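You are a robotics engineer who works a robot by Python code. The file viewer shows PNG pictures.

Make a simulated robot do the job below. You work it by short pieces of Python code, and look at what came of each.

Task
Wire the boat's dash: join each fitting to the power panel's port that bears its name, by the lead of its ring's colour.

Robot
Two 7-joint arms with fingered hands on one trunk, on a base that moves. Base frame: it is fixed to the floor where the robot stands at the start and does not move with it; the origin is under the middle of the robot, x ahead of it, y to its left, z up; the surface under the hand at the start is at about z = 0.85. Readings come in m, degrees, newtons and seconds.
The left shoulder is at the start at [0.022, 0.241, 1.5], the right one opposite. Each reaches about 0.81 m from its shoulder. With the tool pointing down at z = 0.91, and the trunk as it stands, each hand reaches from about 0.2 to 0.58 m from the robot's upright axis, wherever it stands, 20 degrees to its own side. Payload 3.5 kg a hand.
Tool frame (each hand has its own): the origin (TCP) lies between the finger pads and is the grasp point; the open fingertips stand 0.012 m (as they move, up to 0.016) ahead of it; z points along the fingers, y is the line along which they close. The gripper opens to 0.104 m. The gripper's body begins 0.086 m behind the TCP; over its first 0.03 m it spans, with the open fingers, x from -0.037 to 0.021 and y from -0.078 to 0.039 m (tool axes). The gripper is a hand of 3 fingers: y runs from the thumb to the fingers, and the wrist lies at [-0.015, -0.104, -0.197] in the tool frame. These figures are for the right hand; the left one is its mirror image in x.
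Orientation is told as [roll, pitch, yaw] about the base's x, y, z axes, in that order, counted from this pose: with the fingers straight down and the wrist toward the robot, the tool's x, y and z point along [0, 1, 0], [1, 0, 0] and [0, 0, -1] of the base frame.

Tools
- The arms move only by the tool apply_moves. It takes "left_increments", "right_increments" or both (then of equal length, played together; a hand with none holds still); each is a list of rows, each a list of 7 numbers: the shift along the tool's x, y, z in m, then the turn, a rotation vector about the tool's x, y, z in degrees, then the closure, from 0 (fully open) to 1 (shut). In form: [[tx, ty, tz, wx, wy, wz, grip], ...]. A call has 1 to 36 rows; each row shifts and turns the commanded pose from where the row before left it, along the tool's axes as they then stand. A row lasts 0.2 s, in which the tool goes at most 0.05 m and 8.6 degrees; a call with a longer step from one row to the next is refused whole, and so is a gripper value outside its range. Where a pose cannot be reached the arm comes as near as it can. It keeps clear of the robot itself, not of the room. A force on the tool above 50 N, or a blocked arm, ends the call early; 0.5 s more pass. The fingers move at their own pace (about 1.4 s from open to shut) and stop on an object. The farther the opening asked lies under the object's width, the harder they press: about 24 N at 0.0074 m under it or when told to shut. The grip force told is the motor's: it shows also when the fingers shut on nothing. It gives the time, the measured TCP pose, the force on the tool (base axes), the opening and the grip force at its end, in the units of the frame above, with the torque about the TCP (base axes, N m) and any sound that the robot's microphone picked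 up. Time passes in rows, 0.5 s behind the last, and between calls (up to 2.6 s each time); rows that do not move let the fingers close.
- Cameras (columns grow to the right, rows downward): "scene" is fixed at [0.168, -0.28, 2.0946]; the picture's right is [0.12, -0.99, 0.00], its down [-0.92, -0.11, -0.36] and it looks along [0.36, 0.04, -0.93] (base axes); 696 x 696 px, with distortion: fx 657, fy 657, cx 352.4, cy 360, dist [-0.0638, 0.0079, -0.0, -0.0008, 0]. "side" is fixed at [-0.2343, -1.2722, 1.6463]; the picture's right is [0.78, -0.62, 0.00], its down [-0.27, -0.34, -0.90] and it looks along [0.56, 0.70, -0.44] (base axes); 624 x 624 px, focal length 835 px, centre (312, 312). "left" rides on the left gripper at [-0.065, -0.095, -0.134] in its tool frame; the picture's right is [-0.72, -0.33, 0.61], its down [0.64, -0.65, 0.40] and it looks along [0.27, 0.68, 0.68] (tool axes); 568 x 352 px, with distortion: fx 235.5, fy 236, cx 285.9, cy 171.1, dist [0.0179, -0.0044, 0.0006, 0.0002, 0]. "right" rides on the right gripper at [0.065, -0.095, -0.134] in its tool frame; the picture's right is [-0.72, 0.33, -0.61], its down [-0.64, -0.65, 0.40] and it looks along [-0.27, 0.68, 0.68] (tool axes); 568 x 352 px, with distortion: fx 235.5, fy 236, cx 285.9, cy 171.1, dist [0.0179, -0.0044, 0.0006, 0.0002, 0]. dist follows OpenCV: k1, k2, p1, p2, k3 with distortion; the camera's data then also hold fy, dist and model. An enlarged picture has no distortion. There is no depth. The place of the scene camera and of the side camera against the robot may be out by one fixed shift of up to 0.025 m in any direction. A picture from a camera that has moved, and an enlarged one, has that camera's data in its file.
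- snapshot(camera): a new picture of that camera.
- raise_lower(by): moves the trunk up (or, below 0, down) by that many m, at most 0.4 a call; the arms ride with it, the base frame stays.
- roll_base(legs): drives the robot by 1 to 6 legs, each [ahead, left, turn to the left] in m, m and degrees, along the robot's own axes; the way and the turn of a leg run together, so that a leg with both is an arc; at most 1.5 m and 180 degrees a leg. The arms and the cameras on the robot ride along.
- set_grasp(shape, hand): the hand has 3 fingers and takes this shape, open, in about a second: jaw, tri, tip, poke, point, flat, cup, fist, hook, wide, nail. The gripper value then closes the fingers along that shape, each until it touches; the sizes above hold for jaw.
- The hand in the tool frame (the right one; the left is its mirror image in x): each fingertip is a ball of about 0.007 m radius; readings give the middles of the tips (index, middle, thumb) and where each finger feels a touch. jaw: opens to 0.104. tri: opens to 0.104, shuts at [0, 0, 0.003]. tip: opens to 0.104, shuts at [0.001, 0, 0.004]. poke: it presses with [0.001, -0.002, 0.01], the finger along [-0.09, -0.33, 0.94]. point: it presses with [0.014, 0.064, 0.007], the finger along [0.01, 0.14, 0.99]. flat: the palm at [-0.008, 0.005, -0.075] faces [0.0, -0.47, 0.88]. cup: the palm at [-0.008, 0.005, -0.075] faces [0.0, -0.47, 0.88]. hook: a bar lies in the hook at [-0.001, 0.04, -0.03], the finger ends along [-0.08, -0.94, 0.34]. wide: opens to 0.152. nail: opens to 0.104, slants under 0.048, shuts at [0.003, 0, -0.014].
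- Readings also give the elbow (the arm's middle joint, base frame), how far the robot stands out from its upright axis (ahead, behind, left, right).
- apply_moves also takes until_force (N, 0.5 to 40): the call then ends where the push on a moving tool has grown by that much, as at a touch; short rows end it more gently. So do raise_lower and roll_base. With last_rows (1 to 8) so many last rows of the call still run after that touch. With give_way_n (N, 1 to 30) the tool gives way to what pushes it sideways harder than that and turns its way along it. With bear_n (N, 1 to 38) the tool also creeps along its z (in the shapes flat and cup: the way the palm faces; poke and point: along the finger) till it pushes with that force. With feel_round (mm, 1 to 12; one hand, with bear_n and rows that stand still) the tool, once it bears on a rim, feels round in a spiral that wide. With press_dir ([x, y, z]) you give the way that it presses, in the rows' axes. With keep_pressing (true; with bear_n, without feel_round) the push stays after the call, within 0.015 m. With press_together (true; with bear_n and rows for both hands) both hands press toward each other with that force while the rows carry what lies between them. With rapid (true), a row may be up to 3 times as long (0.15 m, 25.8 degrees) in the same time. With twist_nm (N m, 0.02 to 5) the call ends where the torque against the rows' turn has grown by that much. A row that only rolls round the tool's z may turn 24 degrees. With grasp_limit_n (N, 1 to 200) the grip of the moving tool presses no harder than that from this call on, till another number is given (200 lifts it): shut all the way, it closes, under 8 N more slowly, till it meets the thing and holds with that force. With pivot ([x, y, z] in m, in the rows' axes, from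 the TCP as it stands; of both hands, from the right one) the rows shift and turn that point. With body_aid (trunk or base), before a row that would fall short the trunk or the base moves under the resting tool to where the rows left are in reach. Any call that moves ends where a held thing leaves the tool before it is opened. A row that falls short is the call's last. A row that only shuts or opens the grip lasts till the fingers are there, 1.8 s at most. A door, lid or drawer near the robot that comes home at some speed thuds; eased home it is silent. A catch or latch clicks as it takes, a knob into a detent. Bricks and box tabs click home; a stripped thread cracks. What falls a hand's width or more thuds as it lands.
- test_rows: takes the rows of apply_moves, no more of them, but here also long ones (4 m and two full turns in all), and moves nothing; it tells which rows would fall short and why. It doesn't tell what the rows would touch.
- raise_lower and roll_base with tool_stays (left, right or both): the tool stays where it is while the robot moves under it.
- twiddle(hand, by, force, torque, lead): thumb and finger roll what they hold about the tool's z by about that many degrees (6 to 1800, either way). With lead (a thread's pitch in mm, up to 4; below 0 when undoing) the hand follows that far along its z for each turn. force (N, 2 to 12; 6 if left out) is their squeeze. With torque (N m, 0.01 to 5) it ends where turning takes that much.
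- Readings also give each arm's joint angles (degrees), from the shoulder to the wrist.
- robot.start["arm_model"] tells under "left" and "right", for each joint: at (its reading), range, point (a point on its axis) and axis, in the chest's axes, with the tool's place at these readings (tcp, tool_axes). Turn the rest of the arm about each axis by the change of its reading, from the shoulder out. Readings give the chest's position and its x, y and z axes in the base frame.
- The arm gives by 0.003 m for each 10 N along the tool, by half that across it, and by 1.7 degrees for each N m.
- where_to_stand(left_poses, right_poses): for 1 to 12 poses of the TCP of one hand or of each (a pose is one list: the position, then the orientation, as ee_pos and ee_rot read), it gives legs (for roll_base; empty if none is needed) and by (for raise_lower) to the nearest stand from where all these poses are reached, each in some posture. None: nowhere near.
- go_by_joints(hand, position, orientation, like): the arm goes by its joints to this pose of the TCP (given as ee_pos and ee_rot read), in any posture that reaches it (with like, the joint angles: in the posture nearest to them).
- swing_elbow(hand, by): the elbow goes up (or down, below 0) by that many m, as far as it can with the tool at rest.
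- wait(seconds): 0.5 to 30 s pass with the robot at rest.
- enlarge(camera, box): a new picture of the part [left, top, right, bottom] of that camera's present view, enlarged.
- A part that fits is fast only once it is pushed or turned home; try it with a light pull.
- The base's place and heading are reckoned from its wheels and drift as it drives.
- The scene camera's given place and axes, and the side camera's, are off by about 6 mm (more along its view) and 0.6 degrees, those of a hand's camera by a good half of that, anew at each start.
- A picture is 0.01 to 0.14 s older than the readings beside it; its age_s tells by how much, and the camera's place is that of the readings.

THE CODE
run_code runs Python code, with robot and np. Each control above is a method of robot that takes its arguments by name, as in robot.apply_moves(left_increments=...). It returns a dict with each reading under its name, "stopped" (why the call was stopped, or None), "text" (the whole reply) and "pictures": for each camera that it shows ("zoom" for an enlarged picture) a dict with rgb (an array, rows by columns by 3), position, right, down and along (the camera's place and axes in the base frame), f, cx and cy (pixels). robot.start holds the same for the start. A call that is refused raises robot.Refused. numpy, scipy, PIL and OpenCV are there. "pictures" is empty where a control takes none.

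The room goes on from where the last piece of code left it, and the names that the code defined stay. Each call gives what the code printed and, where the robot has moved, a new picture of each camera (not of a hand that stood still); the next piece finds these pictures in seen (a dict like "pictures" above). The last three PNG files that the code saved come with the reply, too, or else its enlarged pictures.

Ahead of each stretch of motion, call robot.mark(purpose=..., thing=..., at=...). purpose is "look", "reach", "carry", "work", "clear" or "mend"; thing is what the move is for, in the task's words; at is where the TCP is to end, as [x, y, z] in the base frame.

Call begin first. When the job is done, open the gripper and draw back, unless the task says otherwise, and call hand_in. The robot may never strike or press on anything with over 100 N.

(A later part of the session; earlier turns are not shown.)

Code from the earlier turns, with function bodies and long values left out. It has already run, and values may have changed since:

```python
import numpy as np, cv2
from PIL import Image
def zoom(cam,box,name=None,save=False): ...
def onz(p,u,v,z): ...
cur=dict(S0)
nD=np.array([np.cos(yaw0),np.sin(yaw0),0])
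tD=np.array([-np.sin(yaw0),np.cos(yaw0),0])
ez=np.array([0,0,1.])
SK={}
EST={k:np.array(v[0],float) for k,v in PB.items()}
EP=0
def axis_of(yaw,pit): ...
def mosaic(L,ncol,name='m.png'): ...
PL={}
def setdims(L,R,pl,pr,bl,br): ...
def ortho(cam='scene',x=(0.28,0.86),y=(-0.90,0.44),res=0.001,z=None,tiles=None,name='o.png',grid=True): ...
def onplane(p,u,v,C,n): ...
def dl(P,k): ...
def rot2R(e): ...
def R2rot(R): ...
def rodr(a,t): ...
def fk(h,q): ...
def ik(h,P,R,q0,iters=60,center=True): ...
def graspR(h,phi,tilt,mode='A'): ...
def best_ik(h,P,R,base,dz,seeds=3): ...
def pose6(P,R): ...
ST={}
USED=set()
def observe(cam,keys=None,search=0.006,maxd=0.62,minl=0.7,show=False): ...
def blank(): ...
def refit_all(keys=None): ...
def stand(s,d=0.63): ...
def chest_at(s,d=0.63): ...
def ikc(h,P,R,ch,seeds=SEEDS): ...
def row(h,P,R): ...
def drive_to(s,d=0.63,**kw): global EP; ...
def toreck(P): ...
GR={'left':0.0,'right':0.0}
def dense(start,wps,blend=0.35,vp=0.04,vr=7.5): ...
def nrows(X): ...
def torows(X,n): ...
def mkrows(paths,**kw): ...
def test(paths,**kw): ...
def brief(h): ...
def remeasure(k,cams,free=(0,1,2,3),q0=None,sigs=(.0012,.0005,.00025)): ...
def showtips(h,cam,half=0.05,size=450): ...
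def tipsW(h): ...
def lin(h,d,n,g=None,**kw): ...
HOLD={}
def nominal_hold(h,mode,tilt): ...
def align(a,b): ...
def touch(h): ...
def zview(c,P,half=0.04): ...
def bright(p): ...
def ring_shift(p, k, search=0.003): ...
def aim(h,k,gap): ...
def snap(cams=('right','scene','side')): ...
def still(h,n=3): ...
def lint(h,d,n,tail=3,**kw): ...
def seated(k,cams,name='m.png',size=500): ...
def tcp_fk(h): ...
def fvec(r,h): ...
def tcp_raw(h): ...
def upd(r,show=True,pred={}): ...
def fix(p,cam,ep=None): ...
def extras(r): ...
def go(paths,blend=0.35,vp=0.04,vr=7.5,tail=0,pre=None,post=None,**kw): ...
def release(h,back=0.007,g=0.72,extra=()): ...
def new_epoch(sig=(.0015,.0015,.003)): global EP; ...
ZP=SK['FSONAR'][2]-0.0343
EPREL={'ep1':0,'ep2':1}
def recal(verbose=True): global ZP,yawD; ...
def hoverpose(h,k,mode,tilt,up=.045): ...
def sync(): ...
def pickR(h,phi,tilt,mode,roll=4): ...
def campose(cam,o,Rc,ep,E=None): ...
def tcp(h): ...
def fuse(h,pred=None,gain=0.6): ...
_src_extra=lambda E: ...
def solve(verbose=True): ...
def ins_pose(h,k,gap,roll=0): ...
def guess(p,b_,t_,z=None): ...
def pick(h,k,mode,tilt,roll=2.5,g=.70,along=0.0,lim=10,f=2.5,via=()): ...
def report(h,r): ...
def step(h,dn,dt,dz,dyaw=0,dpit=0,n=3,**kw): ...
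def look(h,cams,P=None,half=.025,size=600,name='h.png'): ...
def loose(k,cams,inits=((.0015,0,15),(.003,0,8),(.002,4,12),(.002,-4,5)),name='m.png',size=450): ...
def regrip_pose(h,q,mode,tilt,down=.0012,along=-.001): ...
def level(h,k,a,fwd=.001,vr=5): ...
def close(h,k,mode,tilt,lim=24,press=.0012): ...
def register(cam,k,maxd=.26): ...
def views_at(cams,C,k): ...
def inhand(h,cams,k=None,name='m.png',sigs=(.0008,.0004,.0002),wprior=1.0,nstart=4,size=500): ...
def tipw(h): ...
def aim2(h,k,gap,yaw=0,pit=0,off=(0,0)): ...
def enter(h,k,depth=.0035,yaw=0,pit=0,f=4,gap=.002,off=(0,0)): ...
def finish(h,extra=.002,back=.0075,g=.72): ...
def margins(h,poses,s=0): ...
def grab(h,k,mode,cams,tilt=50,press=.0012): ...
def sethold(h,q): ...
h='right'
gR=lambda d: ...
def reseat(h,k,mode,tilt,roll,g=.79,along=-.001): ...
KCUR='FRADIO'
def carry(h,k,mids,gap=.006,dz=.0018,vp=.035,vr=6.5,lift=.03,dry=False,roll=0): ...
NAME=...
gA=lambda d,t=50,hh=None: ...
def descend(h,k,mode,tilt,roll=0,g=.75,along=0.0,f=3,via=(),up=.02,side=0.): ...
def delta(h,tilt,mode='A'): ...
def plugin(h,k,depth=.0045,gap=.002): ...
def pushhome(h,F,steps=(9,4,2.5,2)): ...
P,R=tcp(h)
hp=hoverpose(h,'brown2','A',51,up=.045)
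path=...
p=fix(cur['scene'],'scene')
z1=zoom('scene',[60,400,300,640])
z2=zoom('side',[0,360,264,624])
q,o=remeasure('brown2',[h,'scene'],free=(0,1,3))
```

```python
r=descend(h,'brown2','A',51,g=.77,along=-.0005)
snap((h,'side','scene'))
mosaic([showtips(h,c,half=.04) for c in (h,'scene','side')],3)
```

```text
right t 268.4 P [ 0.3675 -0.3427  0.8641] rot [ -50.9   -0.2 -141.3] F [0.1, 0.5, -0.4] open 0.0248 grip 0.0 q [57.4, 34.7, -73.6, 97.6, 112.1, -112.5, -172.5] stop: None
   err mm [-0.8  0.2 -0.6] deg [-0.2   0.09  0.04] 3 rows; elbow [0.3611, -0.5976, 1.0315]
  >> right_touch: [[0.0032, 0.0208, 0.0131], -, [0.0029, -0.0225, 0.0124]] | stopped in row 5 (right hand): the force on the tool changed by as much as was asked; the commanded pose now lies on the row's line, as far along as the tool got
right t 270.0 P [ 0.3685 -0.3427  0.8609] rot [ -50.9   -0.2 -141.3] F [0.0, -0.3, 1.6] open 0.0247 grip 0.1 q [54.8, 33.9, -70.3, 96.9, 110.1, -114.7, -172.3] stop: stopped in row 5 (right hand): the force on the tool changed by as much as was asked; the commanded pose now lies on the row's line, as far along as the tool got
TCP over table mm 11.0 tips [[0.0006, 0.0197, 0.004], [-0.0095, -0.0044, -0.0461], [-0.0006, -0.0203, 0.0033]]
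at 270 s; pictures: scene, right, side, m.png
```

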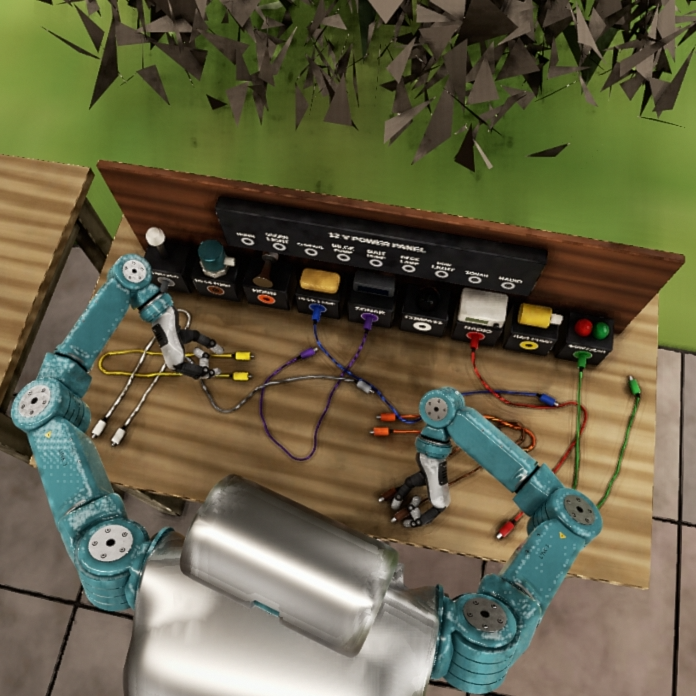

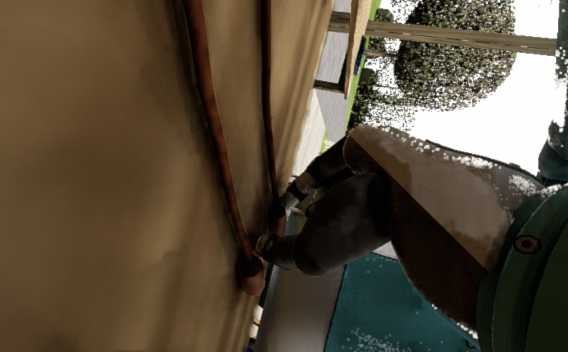

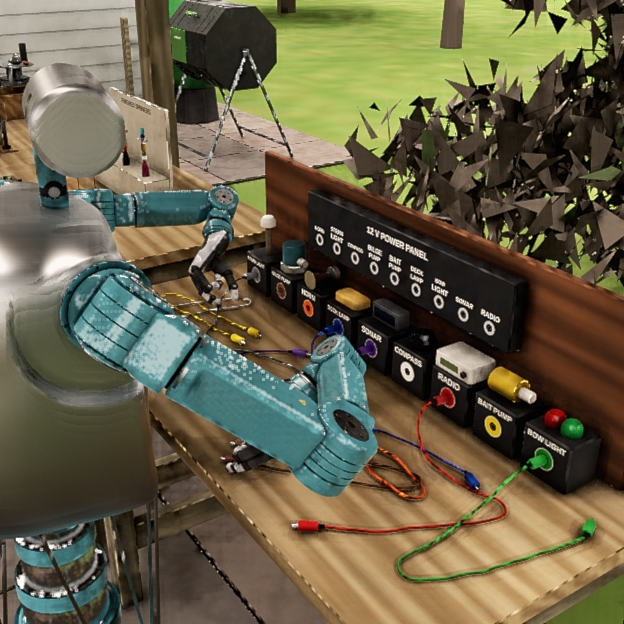

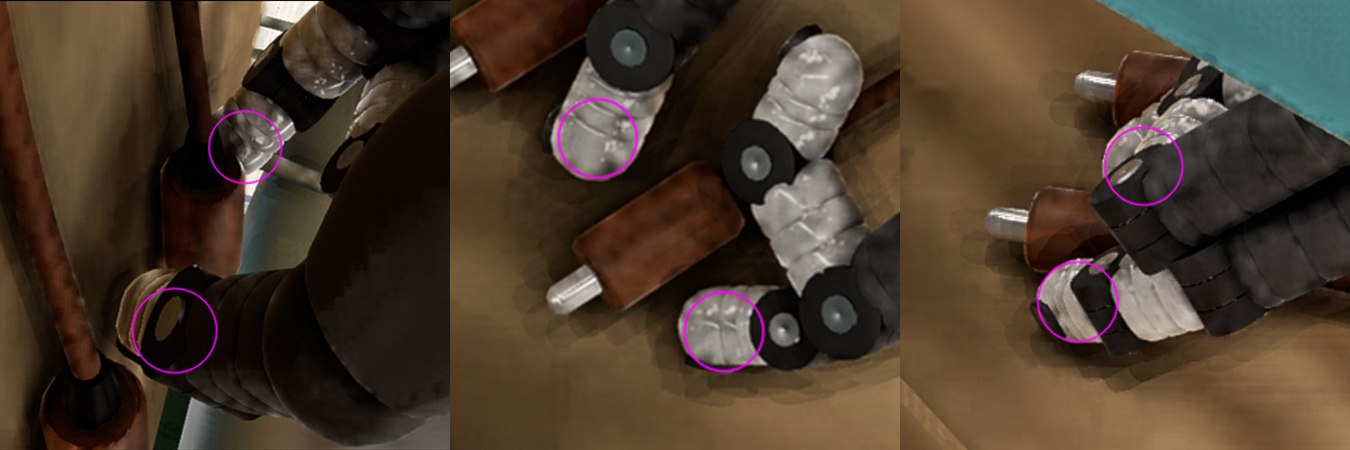

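```python
q=grab(h,'brown2','A',[h,'scene','side'],tilt=51,press=.0015); delta(h,51)
```

```text
>> left_mean force: [-0.02, 0.01, 0.01] | right_mean force: [-1.08, 0.61, 5.01] | right_touch: [[0.0001, 0.0083, 0.004], -, [0.0004, -0.0062, 0.0027]]
right t 271.7 P [ 0.3687 -0.3431  0.8604] rot [ -50.9   -0.3 -141.3] F [1.0, 1.0, 3.9] open 0.015 grip 19.4 q [54.8, 33.8, -70.3, 96.6, 110.1, -114.8, -172.5] stop: None
c [ 0.2 -1.5  4.5]
[[0.0005, 0.0123, 0.0031], [-0.0094, -0.002, -0.0578], [-0.0014, -0.0111, 0.0018]] [[0.0001, 0.0083, 0.004], None, [0.0004, -0.0062, 0.0027]]
brown2 ['right', 'scene', 'side'] [ 0.3664 -0.3404  0.857 ] [128.9   1.1] score 0.16 moved mm [-0.5 -0.2 -0.3]
fit c [0.4 0.1 4.8] below TCP 3.3
touch down 2.3 tips down 1.2
at 272 s; pictures: scene, right, side, m.png
```

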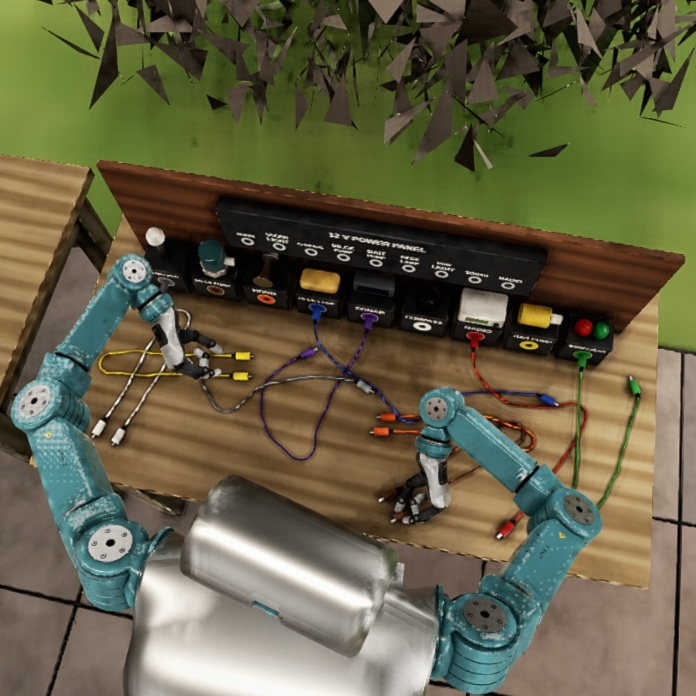

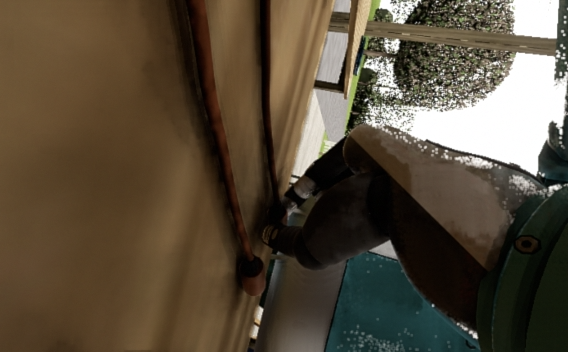

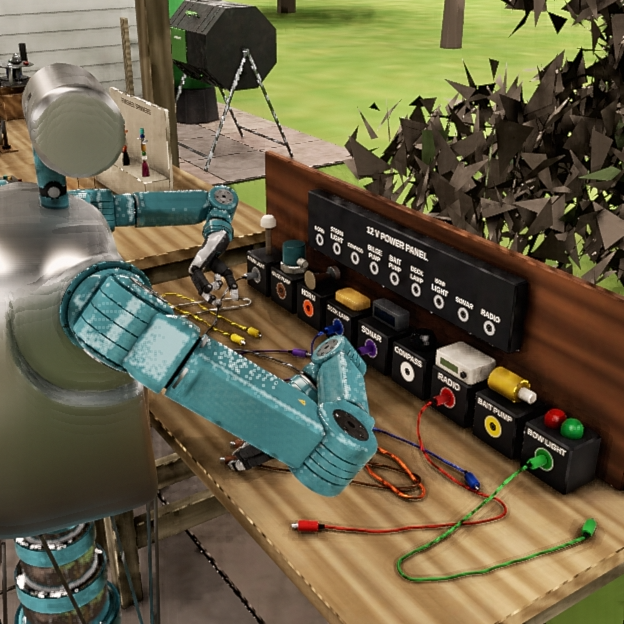

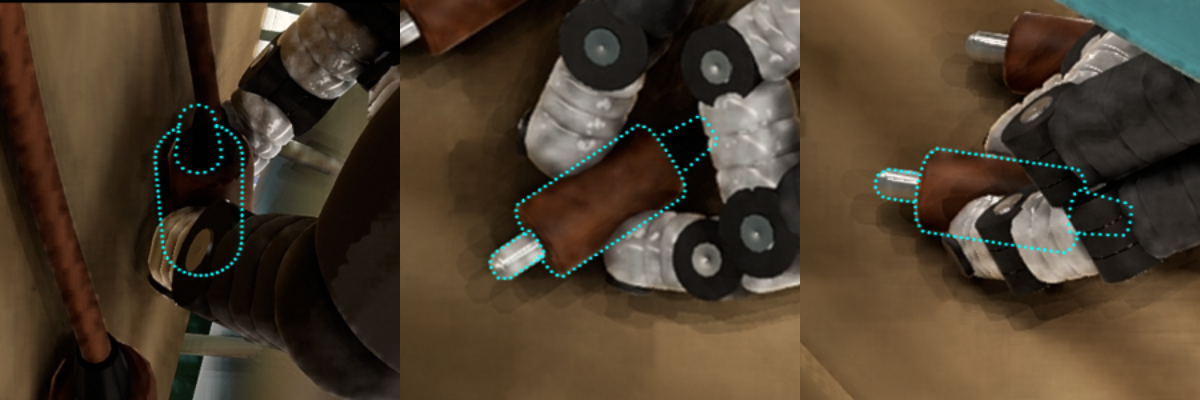

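```python
sethold(h,q); KCUR='FBILGE'; P,R=tcp(h)
Pi,Ri=ins_pose(h,KCUR,.05); Pe=Pi-tD*.2+ez*.035
path=[(P+ez*.03,R,1.),(np.array([.44,-.30,.92]),gA(95,51),1.),(np.array([.56,-.2,.932]),gA(40,51),1.),(Pe,Ri,1.)]
rt=test({h:path},vp=.035,vr=6.5)
if 'every row' in rt['text']:
    robot.mark(purpose='carry',thing=NAME[KCUR],at=toreck(ins_pose(h,KCUR,.005)[0]))
    r=go({h:path},vp=.035,vr=6.5); delta(h,51)
    ortho()
```

```text
24 rows: every row is in reach | right fingertips at the last pose, as now bent (base frame): [[0.689, -0.101, 0.927], [0.648, -0.112, 0.974], [0.688, -0.124, 0.93]]
  >> right_touch: [[0.0003, 0.007, 0.0038], -, [0.0023, -0.0069, 0.0042]]
right t 277.0 P [ 0.6829 -0.1119  0.9306] rot [-50.    0.   84.7] F [0.4, 0.2, 0.1] open 0.0121 grip 10.8 q [56.3, 2.6, -64.4, 89.6, 18.5, -54.2, -32.0] stop: None
   err mm [-0.1  0.   0.5] deg [-0.01 -0.15 -0.26] 24 rows; elbow [0.4053, -0.4415, 1.008]
touch down 3.5 tips down 3.1
at 279 s; pictures: scene, right, side, o.png
```

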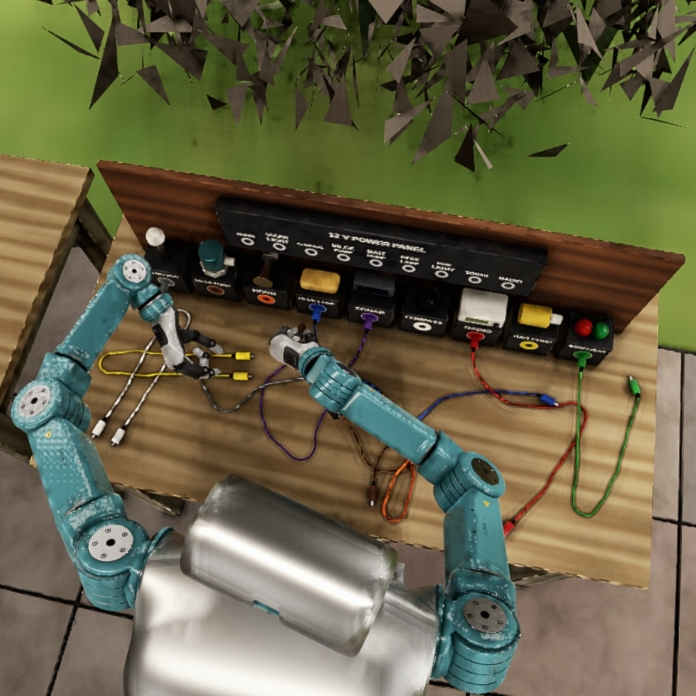

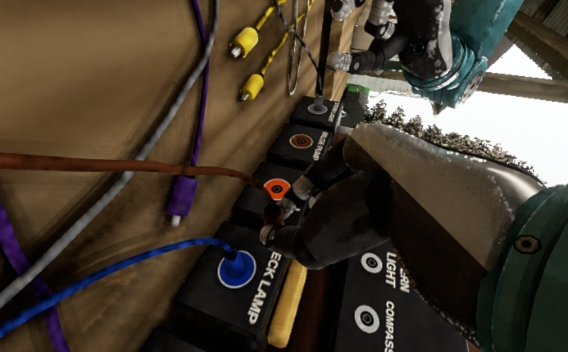

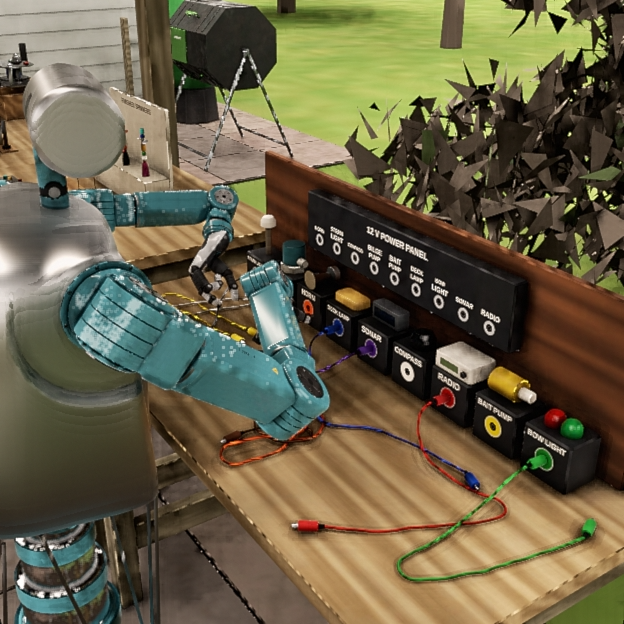

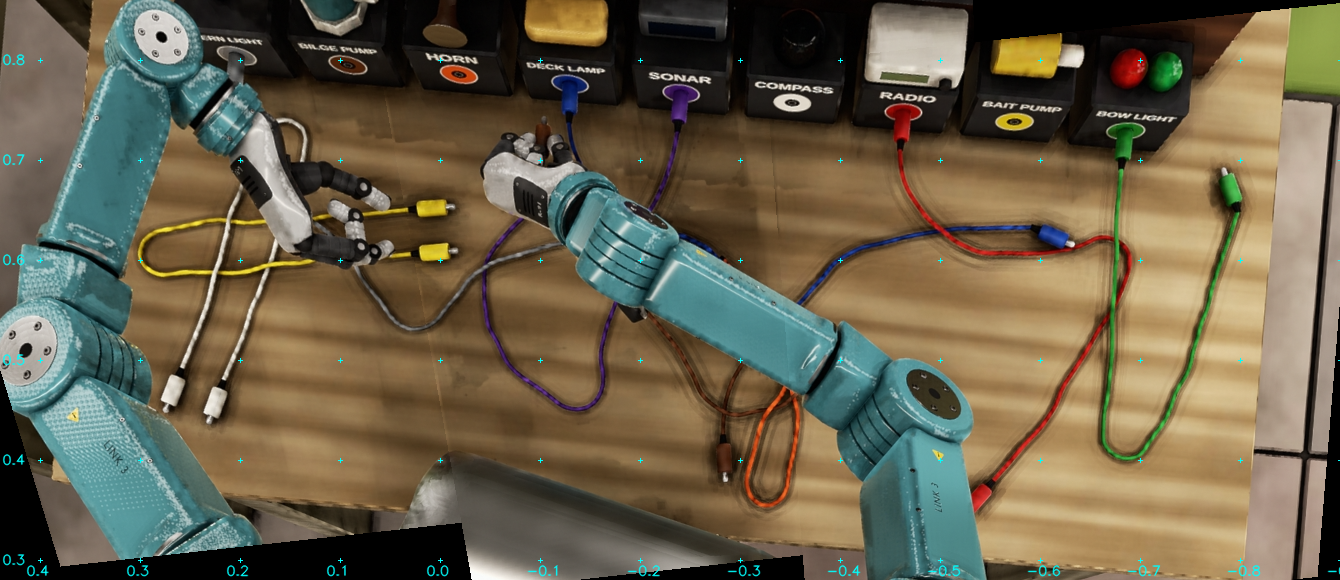

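```python
r=drive_to(0.2); extras(r); EPREL['ep%d'%EP]=EP-1
brief(h); delta(h,51)
snap(('left','right','side','scene'))
```

```text
  >> stopped in leg 1: the held thing left the tool; the commanded pose is now the measured one
right t 284.9 P [0.696  0.0037 0.931 ] rot [-50.   -0.1  84.8] F [0.6, 0.3, -0.2] open 0.0 grip 15.7 q [56.3, 2.7, -64.3, 89.5, 18.6, -54.0, -32.1] stop: stopped in leg 1: the held thing left the tool; the commanded pose is now the measured one
no touch None
at 285 s; pictures: scene, right, left, side
```

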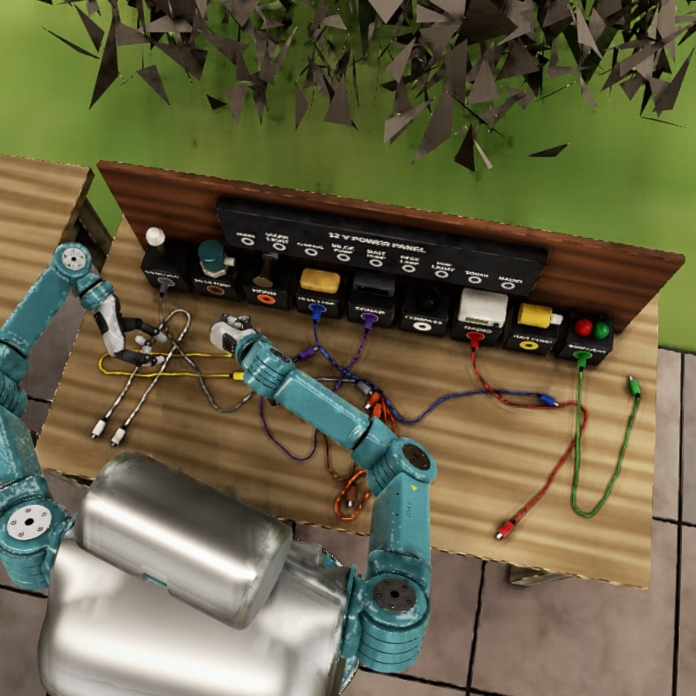

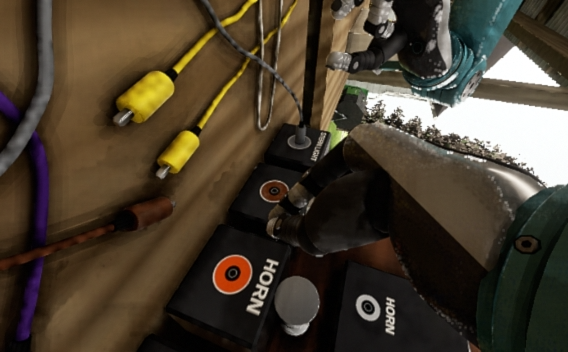

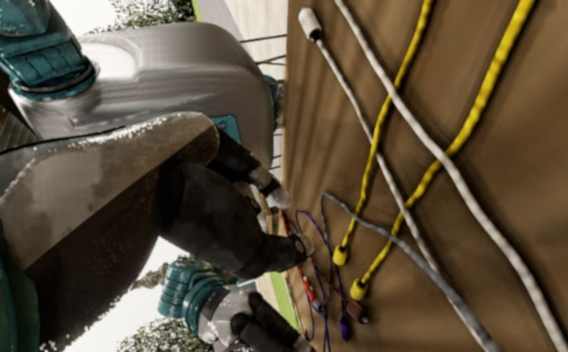

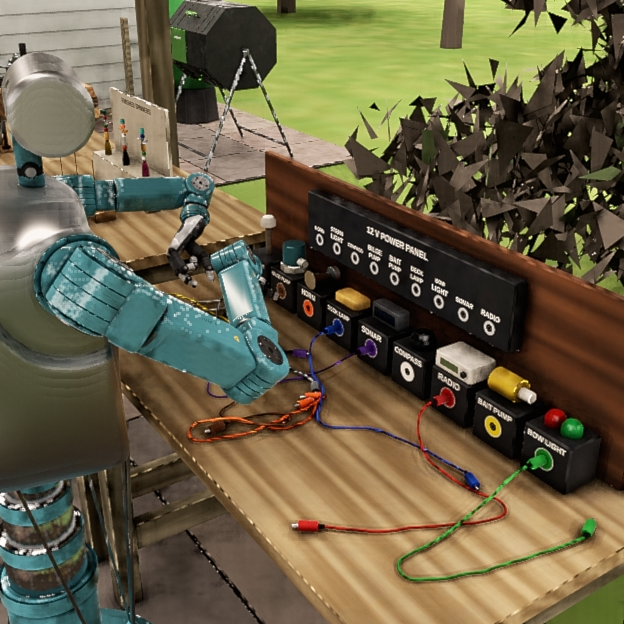

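```python
observe('left',search=.012); observe('right',search=.012); recal()
print(EST['ep%d'%EP], ST['robot x, y, heading'])
p=fix(cur['right'],'right')
q0=guess(p,(117,222),(178,203)); print(q0)
q,o=remeasure('brown2',['right','left'],q0=q0,sigs=(.003,.0012,.0005,.00025),free=(0,1,3))
q,o=remeasure('brown2',['right','left'],q0=q,sigs=(.0012,.0005,.00025),free=(0,1,2,3,4))
mosaic([cv2.resize(x,(400,400)) for x in o],2)
o=ortho()
z=zoom('side',[170,330,370,480]); Image.fromarray(cv2.resize(bright(z)['rgb'],(900,900))).save('a.png')
```

```text
left {}
right {'FBILGE': (1.9, -1.9, 18.1), 'FHORN': (1.8, -2.0, 18.13), 'PHORN': (1.7, -1.9, 12.1)}
dash [ 748.6 -242.1  891.5  -84.6] +- [0.9 0.9 0.5 1.7]
right [-0.8 -4.1 -4.  -0.5 -1.1  5.5] +- [0.7 0.8 0.9 2.  1.7 1.4]
left [ 3.2  0.6  4.  -2.2  2.5 -0.9] +- [0.6 0.7 0.6 1.6 1.2 1.2]
bleft [ 0.1 -0.4 -0.4] +- [0.6 0.6 0.6]
bright [-0.1  0.4  0.4] +- [0.6 0.6 0.6]
ep3 [-2.6 -1.3 -0.3] +- [1.5 3.2 4.8]
l0:16:1.5 r0:6:1.3 l0:8:1.1 r1:3:0.7 l1:10:0.9 r1:1:0.7 r1:1:0.5 r2:1:1.6 l2:10:0.8 l2:4:1.3 l2:2:0.4 l2:1:0.9 l2:4:1.1 r3:3:1.0 cost 27.5
[-0.0026 -0.0013 -0.0003] [0.1351, -0.0722, -5.2]
[ 0.6663 -0.0323  0.8572  0.834   0.    ]
brown2 ['right', 'left'] [ 0.6651 -0.0391  0.8572] [50.9  0. ] score 0.17 moved mm [-1.1 -6.8  0. ]
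brown2 ['right', 'left'] [ 0.6663 -0.035   0.8582] [47.  -3.7] score 0.19 moved mm [1.2 4.2 1. ]
at 285 s; pictures: m.png, o.png, a.png
```

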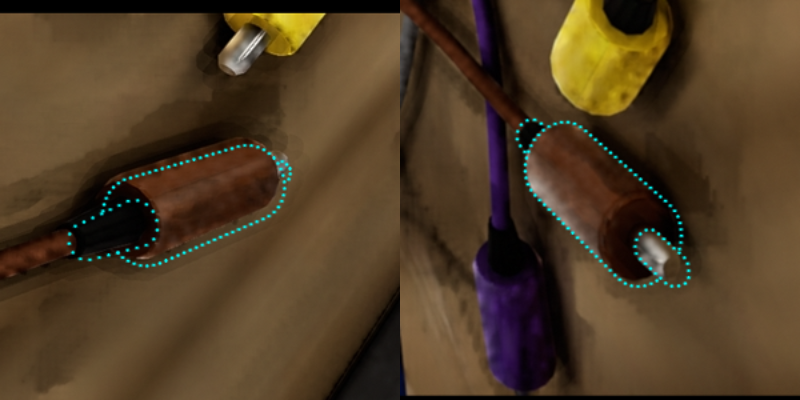

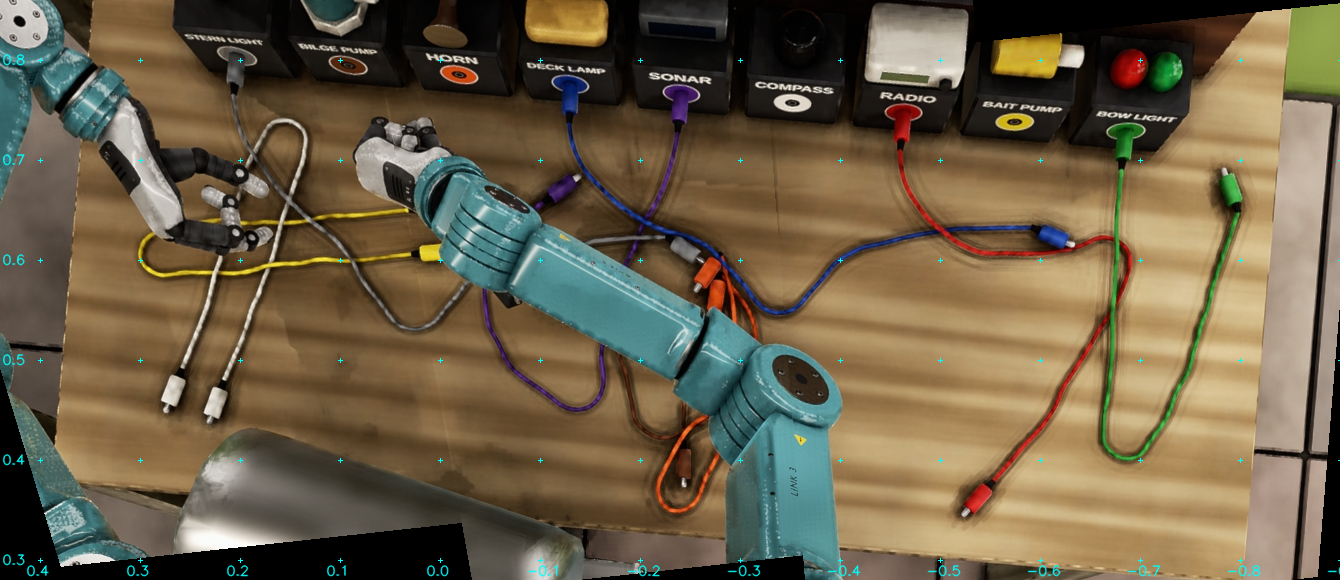

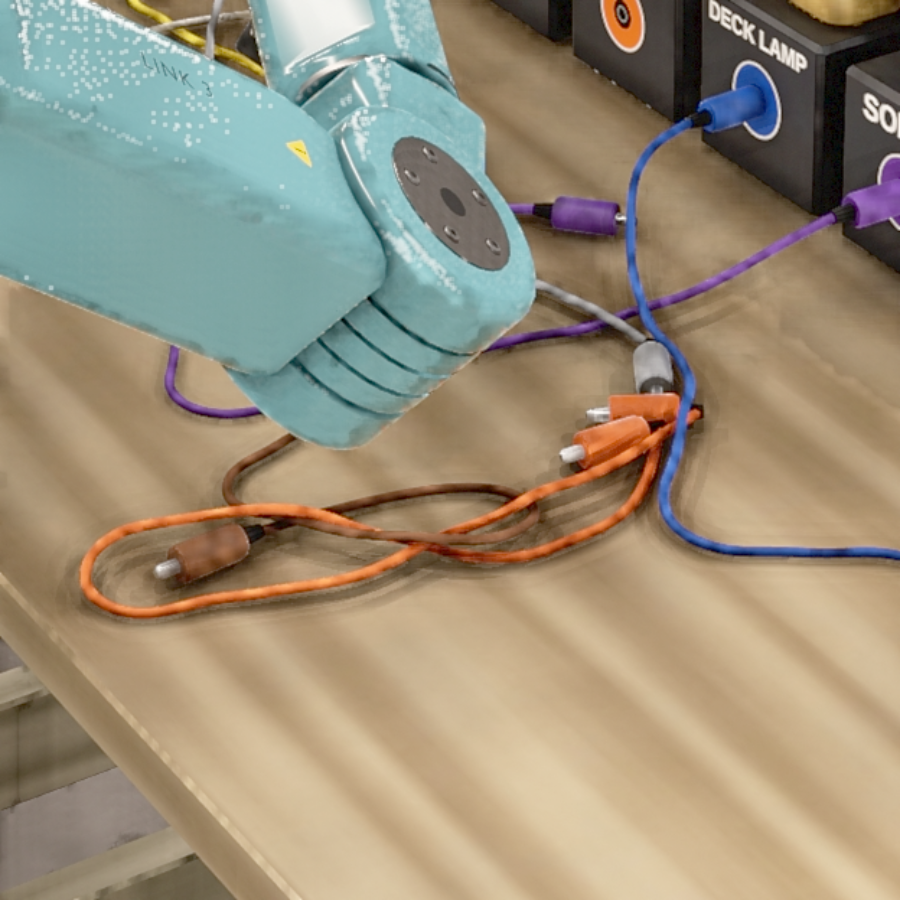

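```python
PL['brown2']=np.r_[q[:2],ZP,np.radians(48),0]; S0=.115; TA=56
print(margins('left',[(np.r_[q[:2],.86],gA(48,TA,'left')),(SK['FBILGE']-nD*.012,gA(-5,TA,'left'))],S0))
hp=hoverpose('left','brown2','A',TA,up=.045)
lpath=[(np.array([.625,.08,.945]),gA(-30,50,'left'),.77),(np.array([.645,-.015,.93]),gA(25,54,'left'),.79),(hp[0],hp[1],.79)]
P,R=tcp('right')
rpath=[(np.array([.62,-.2,.98]),gA(5,45,'right'),.85),(np.array([.56,-.43,1.0]),gA(35,45,'right'),.77)]
rt=test({'left':lpath,'right':rpath})
rt2=test({'left':lpath+[(np.r_[q[:2],.859],hp[1],.79),(np.r_[q[:2],.9],hp[1],1),(SK['FBILGE']-nD*.04,gA(-5,TA,'left'),1),(SK['FBILGE']-nD*.008,gA(-5,TA,'left'),1)]})
```

```text
[23, 42]
20 rows: every row is in reach | left fingertips at the last pose, as now bent (base frame): [[0.679, -0.053, 0.901], [0.635, -0.064, 0.937], [0.646, -0.025, 0.902]] | right fingertips at the last pose, as now bent (base frame): [[0.562, -0.424, 0.996], [0.539, -0.449, 1.045], [0.568, -0.43, 0.999]]
30 rows: left hand would fall short: row 17, 18 (row 17: the arm would meet the other arm; short by 0.009 m and 5.0 degrees; another posture of the arm reaches the last pose; with body_aid the robot looks for a place from which the rows are in reach) | left fingertips at the last pose, as now bent (base frame): [[0.772, 0.063, 0.89], [0.737, 0.091, 0.926], [0.775, 0.106, 0.891]]
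at 285 s; pictures: scene, side
```

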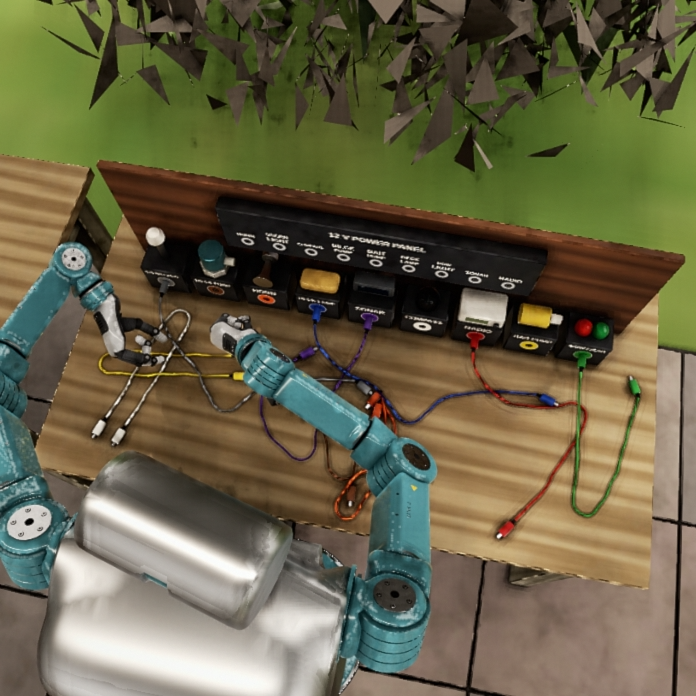

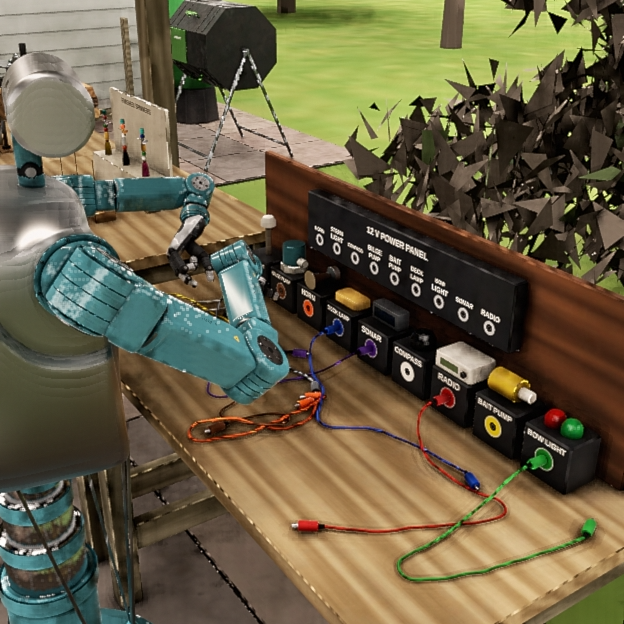

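```python
robot.mark(purpose='mend',thing='brown plug that slipped out',at=toreck(np.r_[PL['brown2'][:2],.86]))
r=go({'left':lpath,'right':rpath}); h='left'
snap(('left','right','side','scene'))
observe('left',search=.008); observe('right',search=.008); recal(False)
q,o=remeasure('brown2',['scene','side'],free=(0,1,2,3,4)); q1,o1=remeasure('brown2',['left'],free=(0,1,3))
mosaic([cv2.resize(x,(400,400)) for x in o+o1]+[cv2.resize(showtips(h,'scene',half=.05),(400,400))],4)
ortho();
```

```text
left t 289.5 P [ 0.6576 -0.0429  0.9045] rot [ 55.7   0.1 -41.9] F [0.6, -0.1, -0.2] open 0.0223 grip 0.1 q [41.1, 9.4, -63.0, 105.8, -26.2, -92.7, 0.8] stop: None
   err mm [-0.8  1.   2.3] deg [-0.16  0.27  0.08] 20 rows; elbow [0.4018, 0.1706, 0.9524]
right t 289.5 P [ 0.5608 -0.4286  1.0031] rot [-45.2   0.1 125.1] F [-1.1, 0.7, 0.2] open 0.0253 grip 0.0 q [46.9, 73.1, -36.1, 94.9, 130.7, -78.5, -134.5] stop: None
   err mm [0.8 1.4 3.1] deg [ 0.03 -0.22  0.08] 20 rows; elbow [0.2375, -0.6065, 1.1313]
left {'FBILGE': (0.9, -0.3, 18.24), 'FHORN': (0.3, -0.4, 18.22), 'PBILGE': (-0.6, 0.0, 12.17), 'PBAIT': (-0.9, -0.0, 12.2)}
right {'FCOMPASS': (1.6, 1.4, 18.2), 'PSTERN': (2.3, 1.5, 12.19), 'PCOMPASS': (2.2, 1.6, 12.16), 'PBILGE': (2.1, 1.7, 12.15), 'PBAIT': (2.0, 1.8, 12.14)}
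brown2 ['scene', 'side'] [ 0.6659 -0.0345  0.8575] [50.  -1.4] score 0.19 moved mm [-0.7  0.3  0.2]
brown2 ['left'] [ 0.666  -0.0347  0.8573] [51.5  0. ] score 0.2 moved mm [-0.5  0.1  0. ]
at 290 s; pictures: scene, right, left, side, m.png, o.png
```

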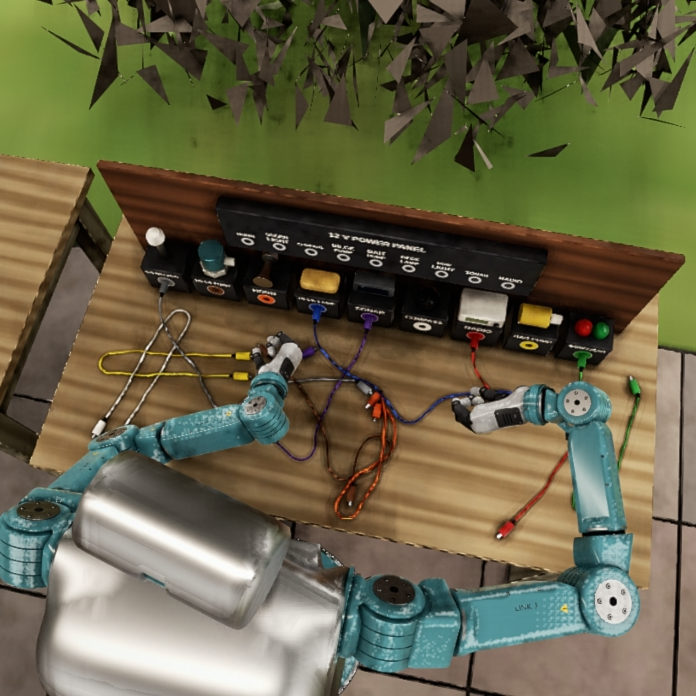

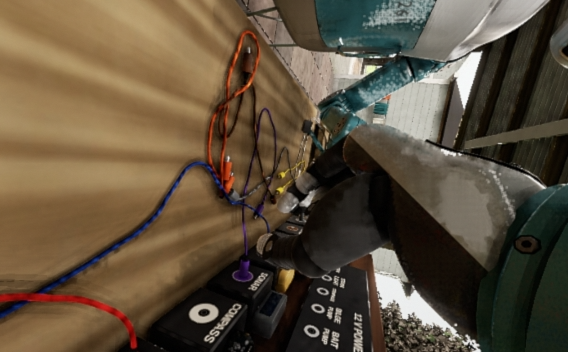

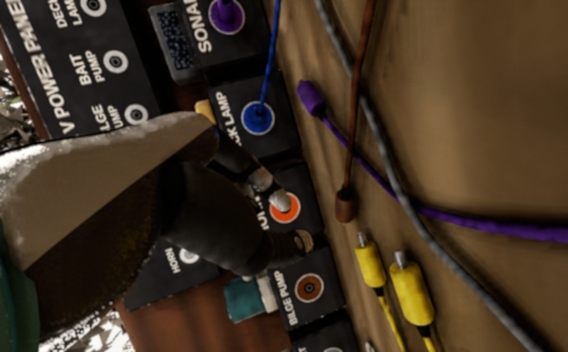

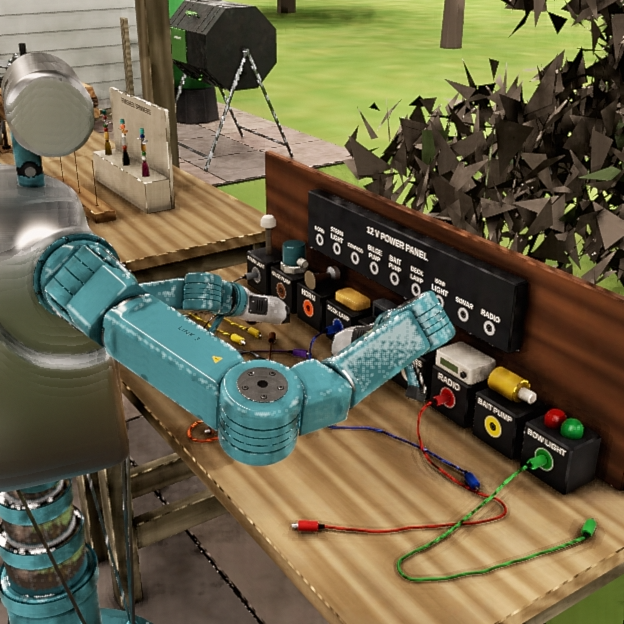

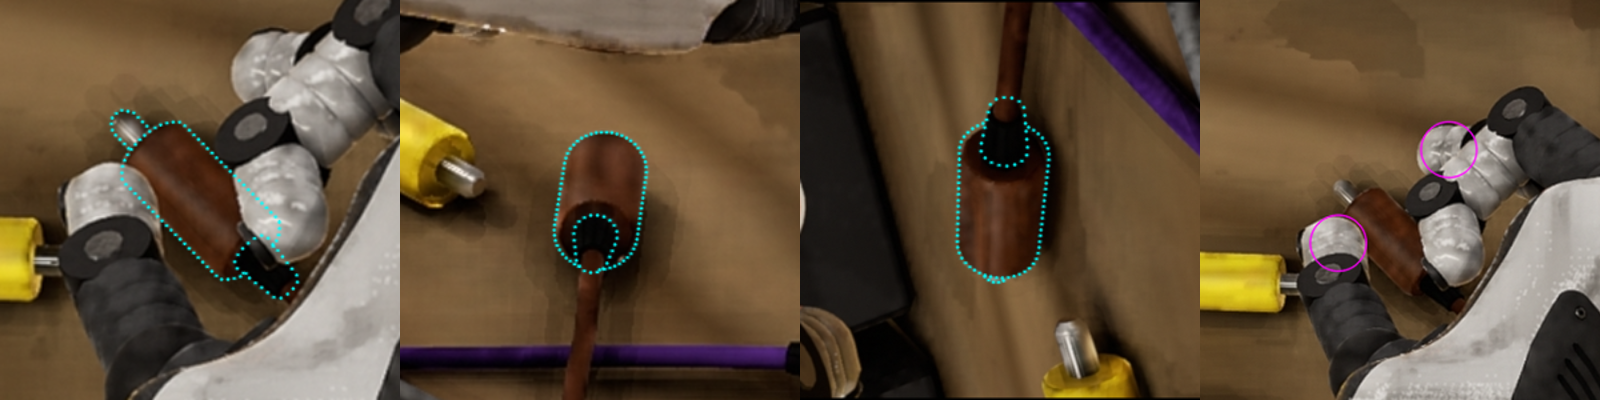

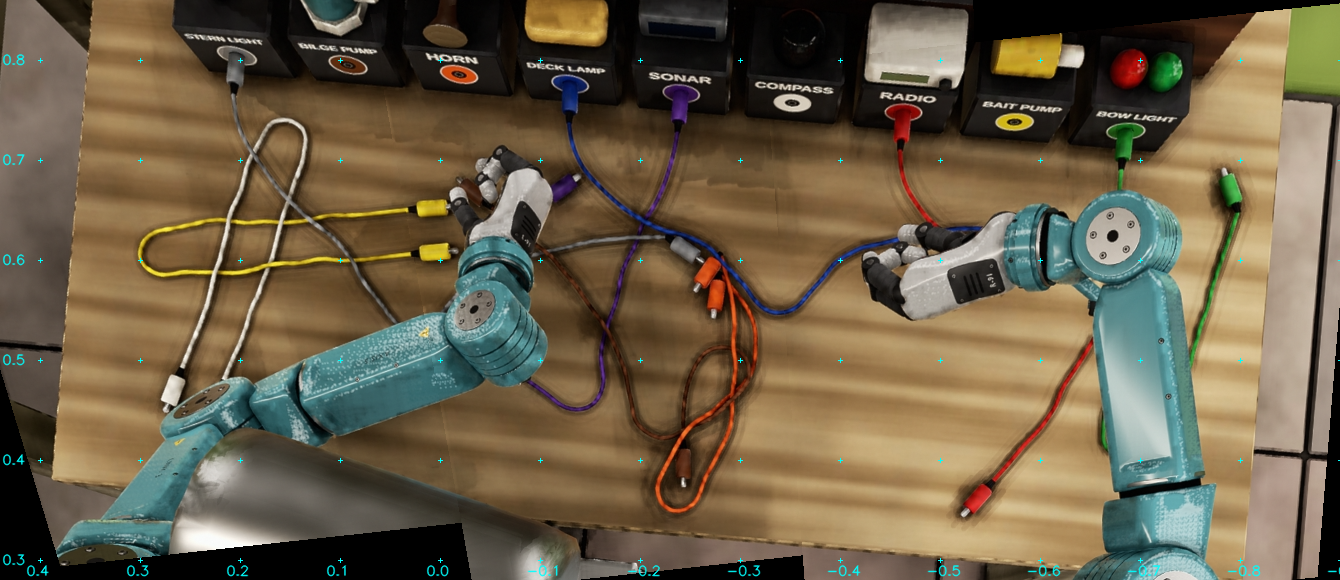

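```python
PL['brown2']=np.r_[q[:2],ZP,np.radians(50.3),0]
r=descend(h,'brown2','A',TA,g=.79,along=-.001,side=-.0035)
print(ST['left_elbow'])
snap((h,'side','scene'))
mosaic([showtips(h,c,half=.04) for c in (h,'scene','side')],3)
```

```text
left t 290.6 P [ 0.6674 -0.0397  0.8639] rot [ 56.1  -0.1 -39.7] F [0.6, 0.0, -0.7] open 0.0223 grip 0.0 q [39.0, 8.8, -63.9, 97.8, -29.5, -87.5, 6.2] stop: None
   err mm [ 0.6  0.  -0.6] deg [ 0.01 -0.14  0.  ] 3 rows; elbow [0.3929, 0.1695, 0.9455]
  >> left_touch: [-, -, [-0.0039, -0.0225, 0.0115]] | stopped in row 6 (left hand): the force on the tool changed by as much as was asked; the commanded pose now lies on the row's line, as far along as the tool got
left t 292.4 P [ 0.6673 -0.0405  0.8589] rot [ 56.1  -0.1 -39.7] F [-0.1, -0.5, 2.2] open 0.0208 grip 0.1 q [38.7, 8.7, -64.0, 97.3, -29.9, -87.1, 6.7] stop: stopped in row 6 (left hand): the force on the tool changed by as much as was asked; the commanded pose now lies on the row's line, as far along as the tool got
TCP over table mm 9.1 tips [[0.0001, 0.0182, 0.0042], [0.009, -0.0041, -0.0472], [0.0012, -0.0197, 0.003]]
[0.391, 0.167, 0.9436]
at 293 s; pictures: scene, left, side, m.png
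```

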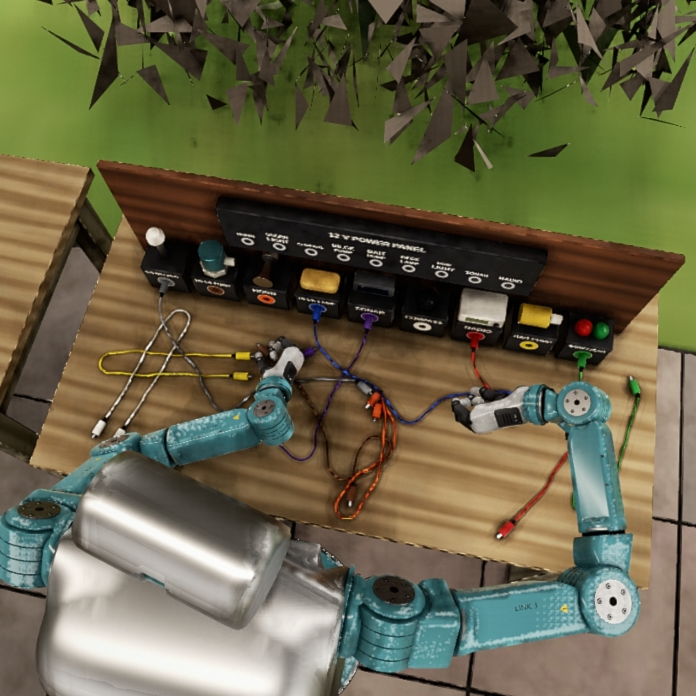

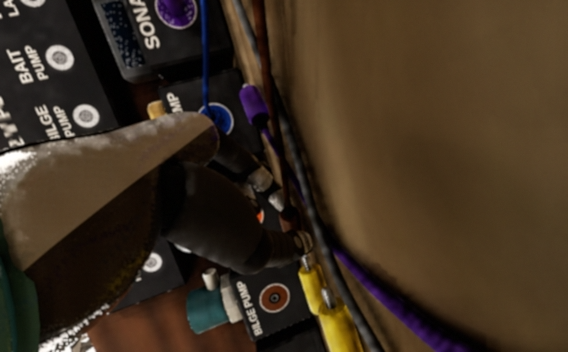

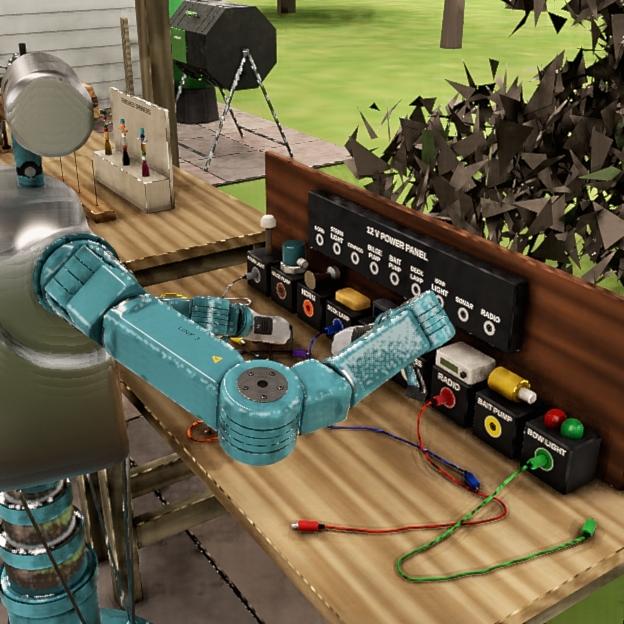

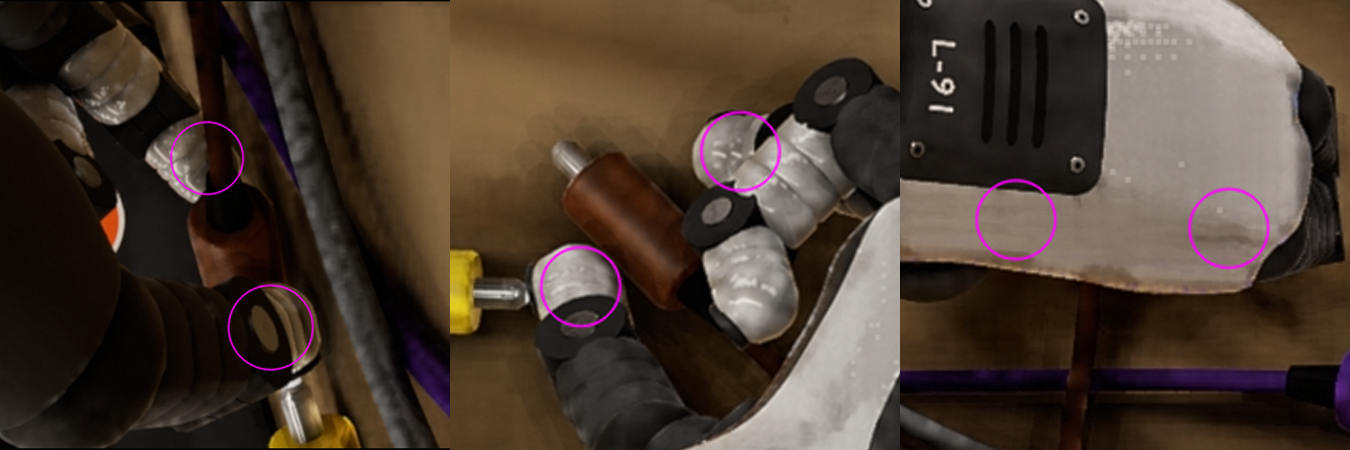

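```python
def grab2(h,k,tilt,press=.0012,mode='A'):
    q=PL[k]; C=np.r_[q[:2],ZP]; a=axis_of(q[3],0); P,R=tcp(h); d=R.T@(-ez*press)
    r=upd(robot.apply_moves(**{h+'_increments':[[*map(float,d),0,0,0,.82]]+[[0,0,0,0,0,0,1.]]*2},grasp_limit_n=24),False); GR[h]=1.; extras(r); brief(h)
    P,R=tcp(h); at=R.T@a; at[1]=0; at/=np.linalg.norm(at); dn=R.T@(-ez)
    c=at*((C-P)@a)+dn*.003; c[1]=-.0004
    HOLD[h]=dict(c=c,a=at,mode=mode,tilt=tilt); print('c',np.round(c*1000,1),'below TCP by table',round((P[2]-ZP)*1000,1)); delta(h,tilt)
    t=ST.get(h+'_touch'); return bool(t) and t[0] is not None and t[2] is not None and ST[h+'_fingertips'][0][1]-ST[h+'_fingertips'][2][1]>.0205
KCUR='FBILGE'
if grab2(h,'brown2',TA,.001):
    r=carry(h,KCUR,[((.69,.02,.90),25)],lift=.022,vp=.03,vr=7.5,gap=.005,dz=.002); delta(h,TA)
    snap((h,'side','scene'))
    vs=inhand(h,['side','scene',h],KCUR,nstart=4,size=500,wprior=.5)
```

```text
>> left_mean force: [1.69, 0.0, 6.58] | left_touch: [[-0.0039, 0.0102, 0.0051], -, [0.0046, -0.0032, 0.0013]] | right_mean force: [-0.1, 0.05, 0.05]
left t 294.1 P [ 0.6676 -0.042   0.8619] rot [ 56.4  -0.5 -39.7] F [0.2, -2.4, 6.0] open 0.009 grip 23.8 q [38.7, 8.7, -64.1, 97.5, -30.4, -87.0, 6.8] stop: None
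c [ 0.1 -0.4  5.6] below TCP by table 4.6
touch down 1.5 tips down 0.2
at 294 s; pictures: scene, left, side
```

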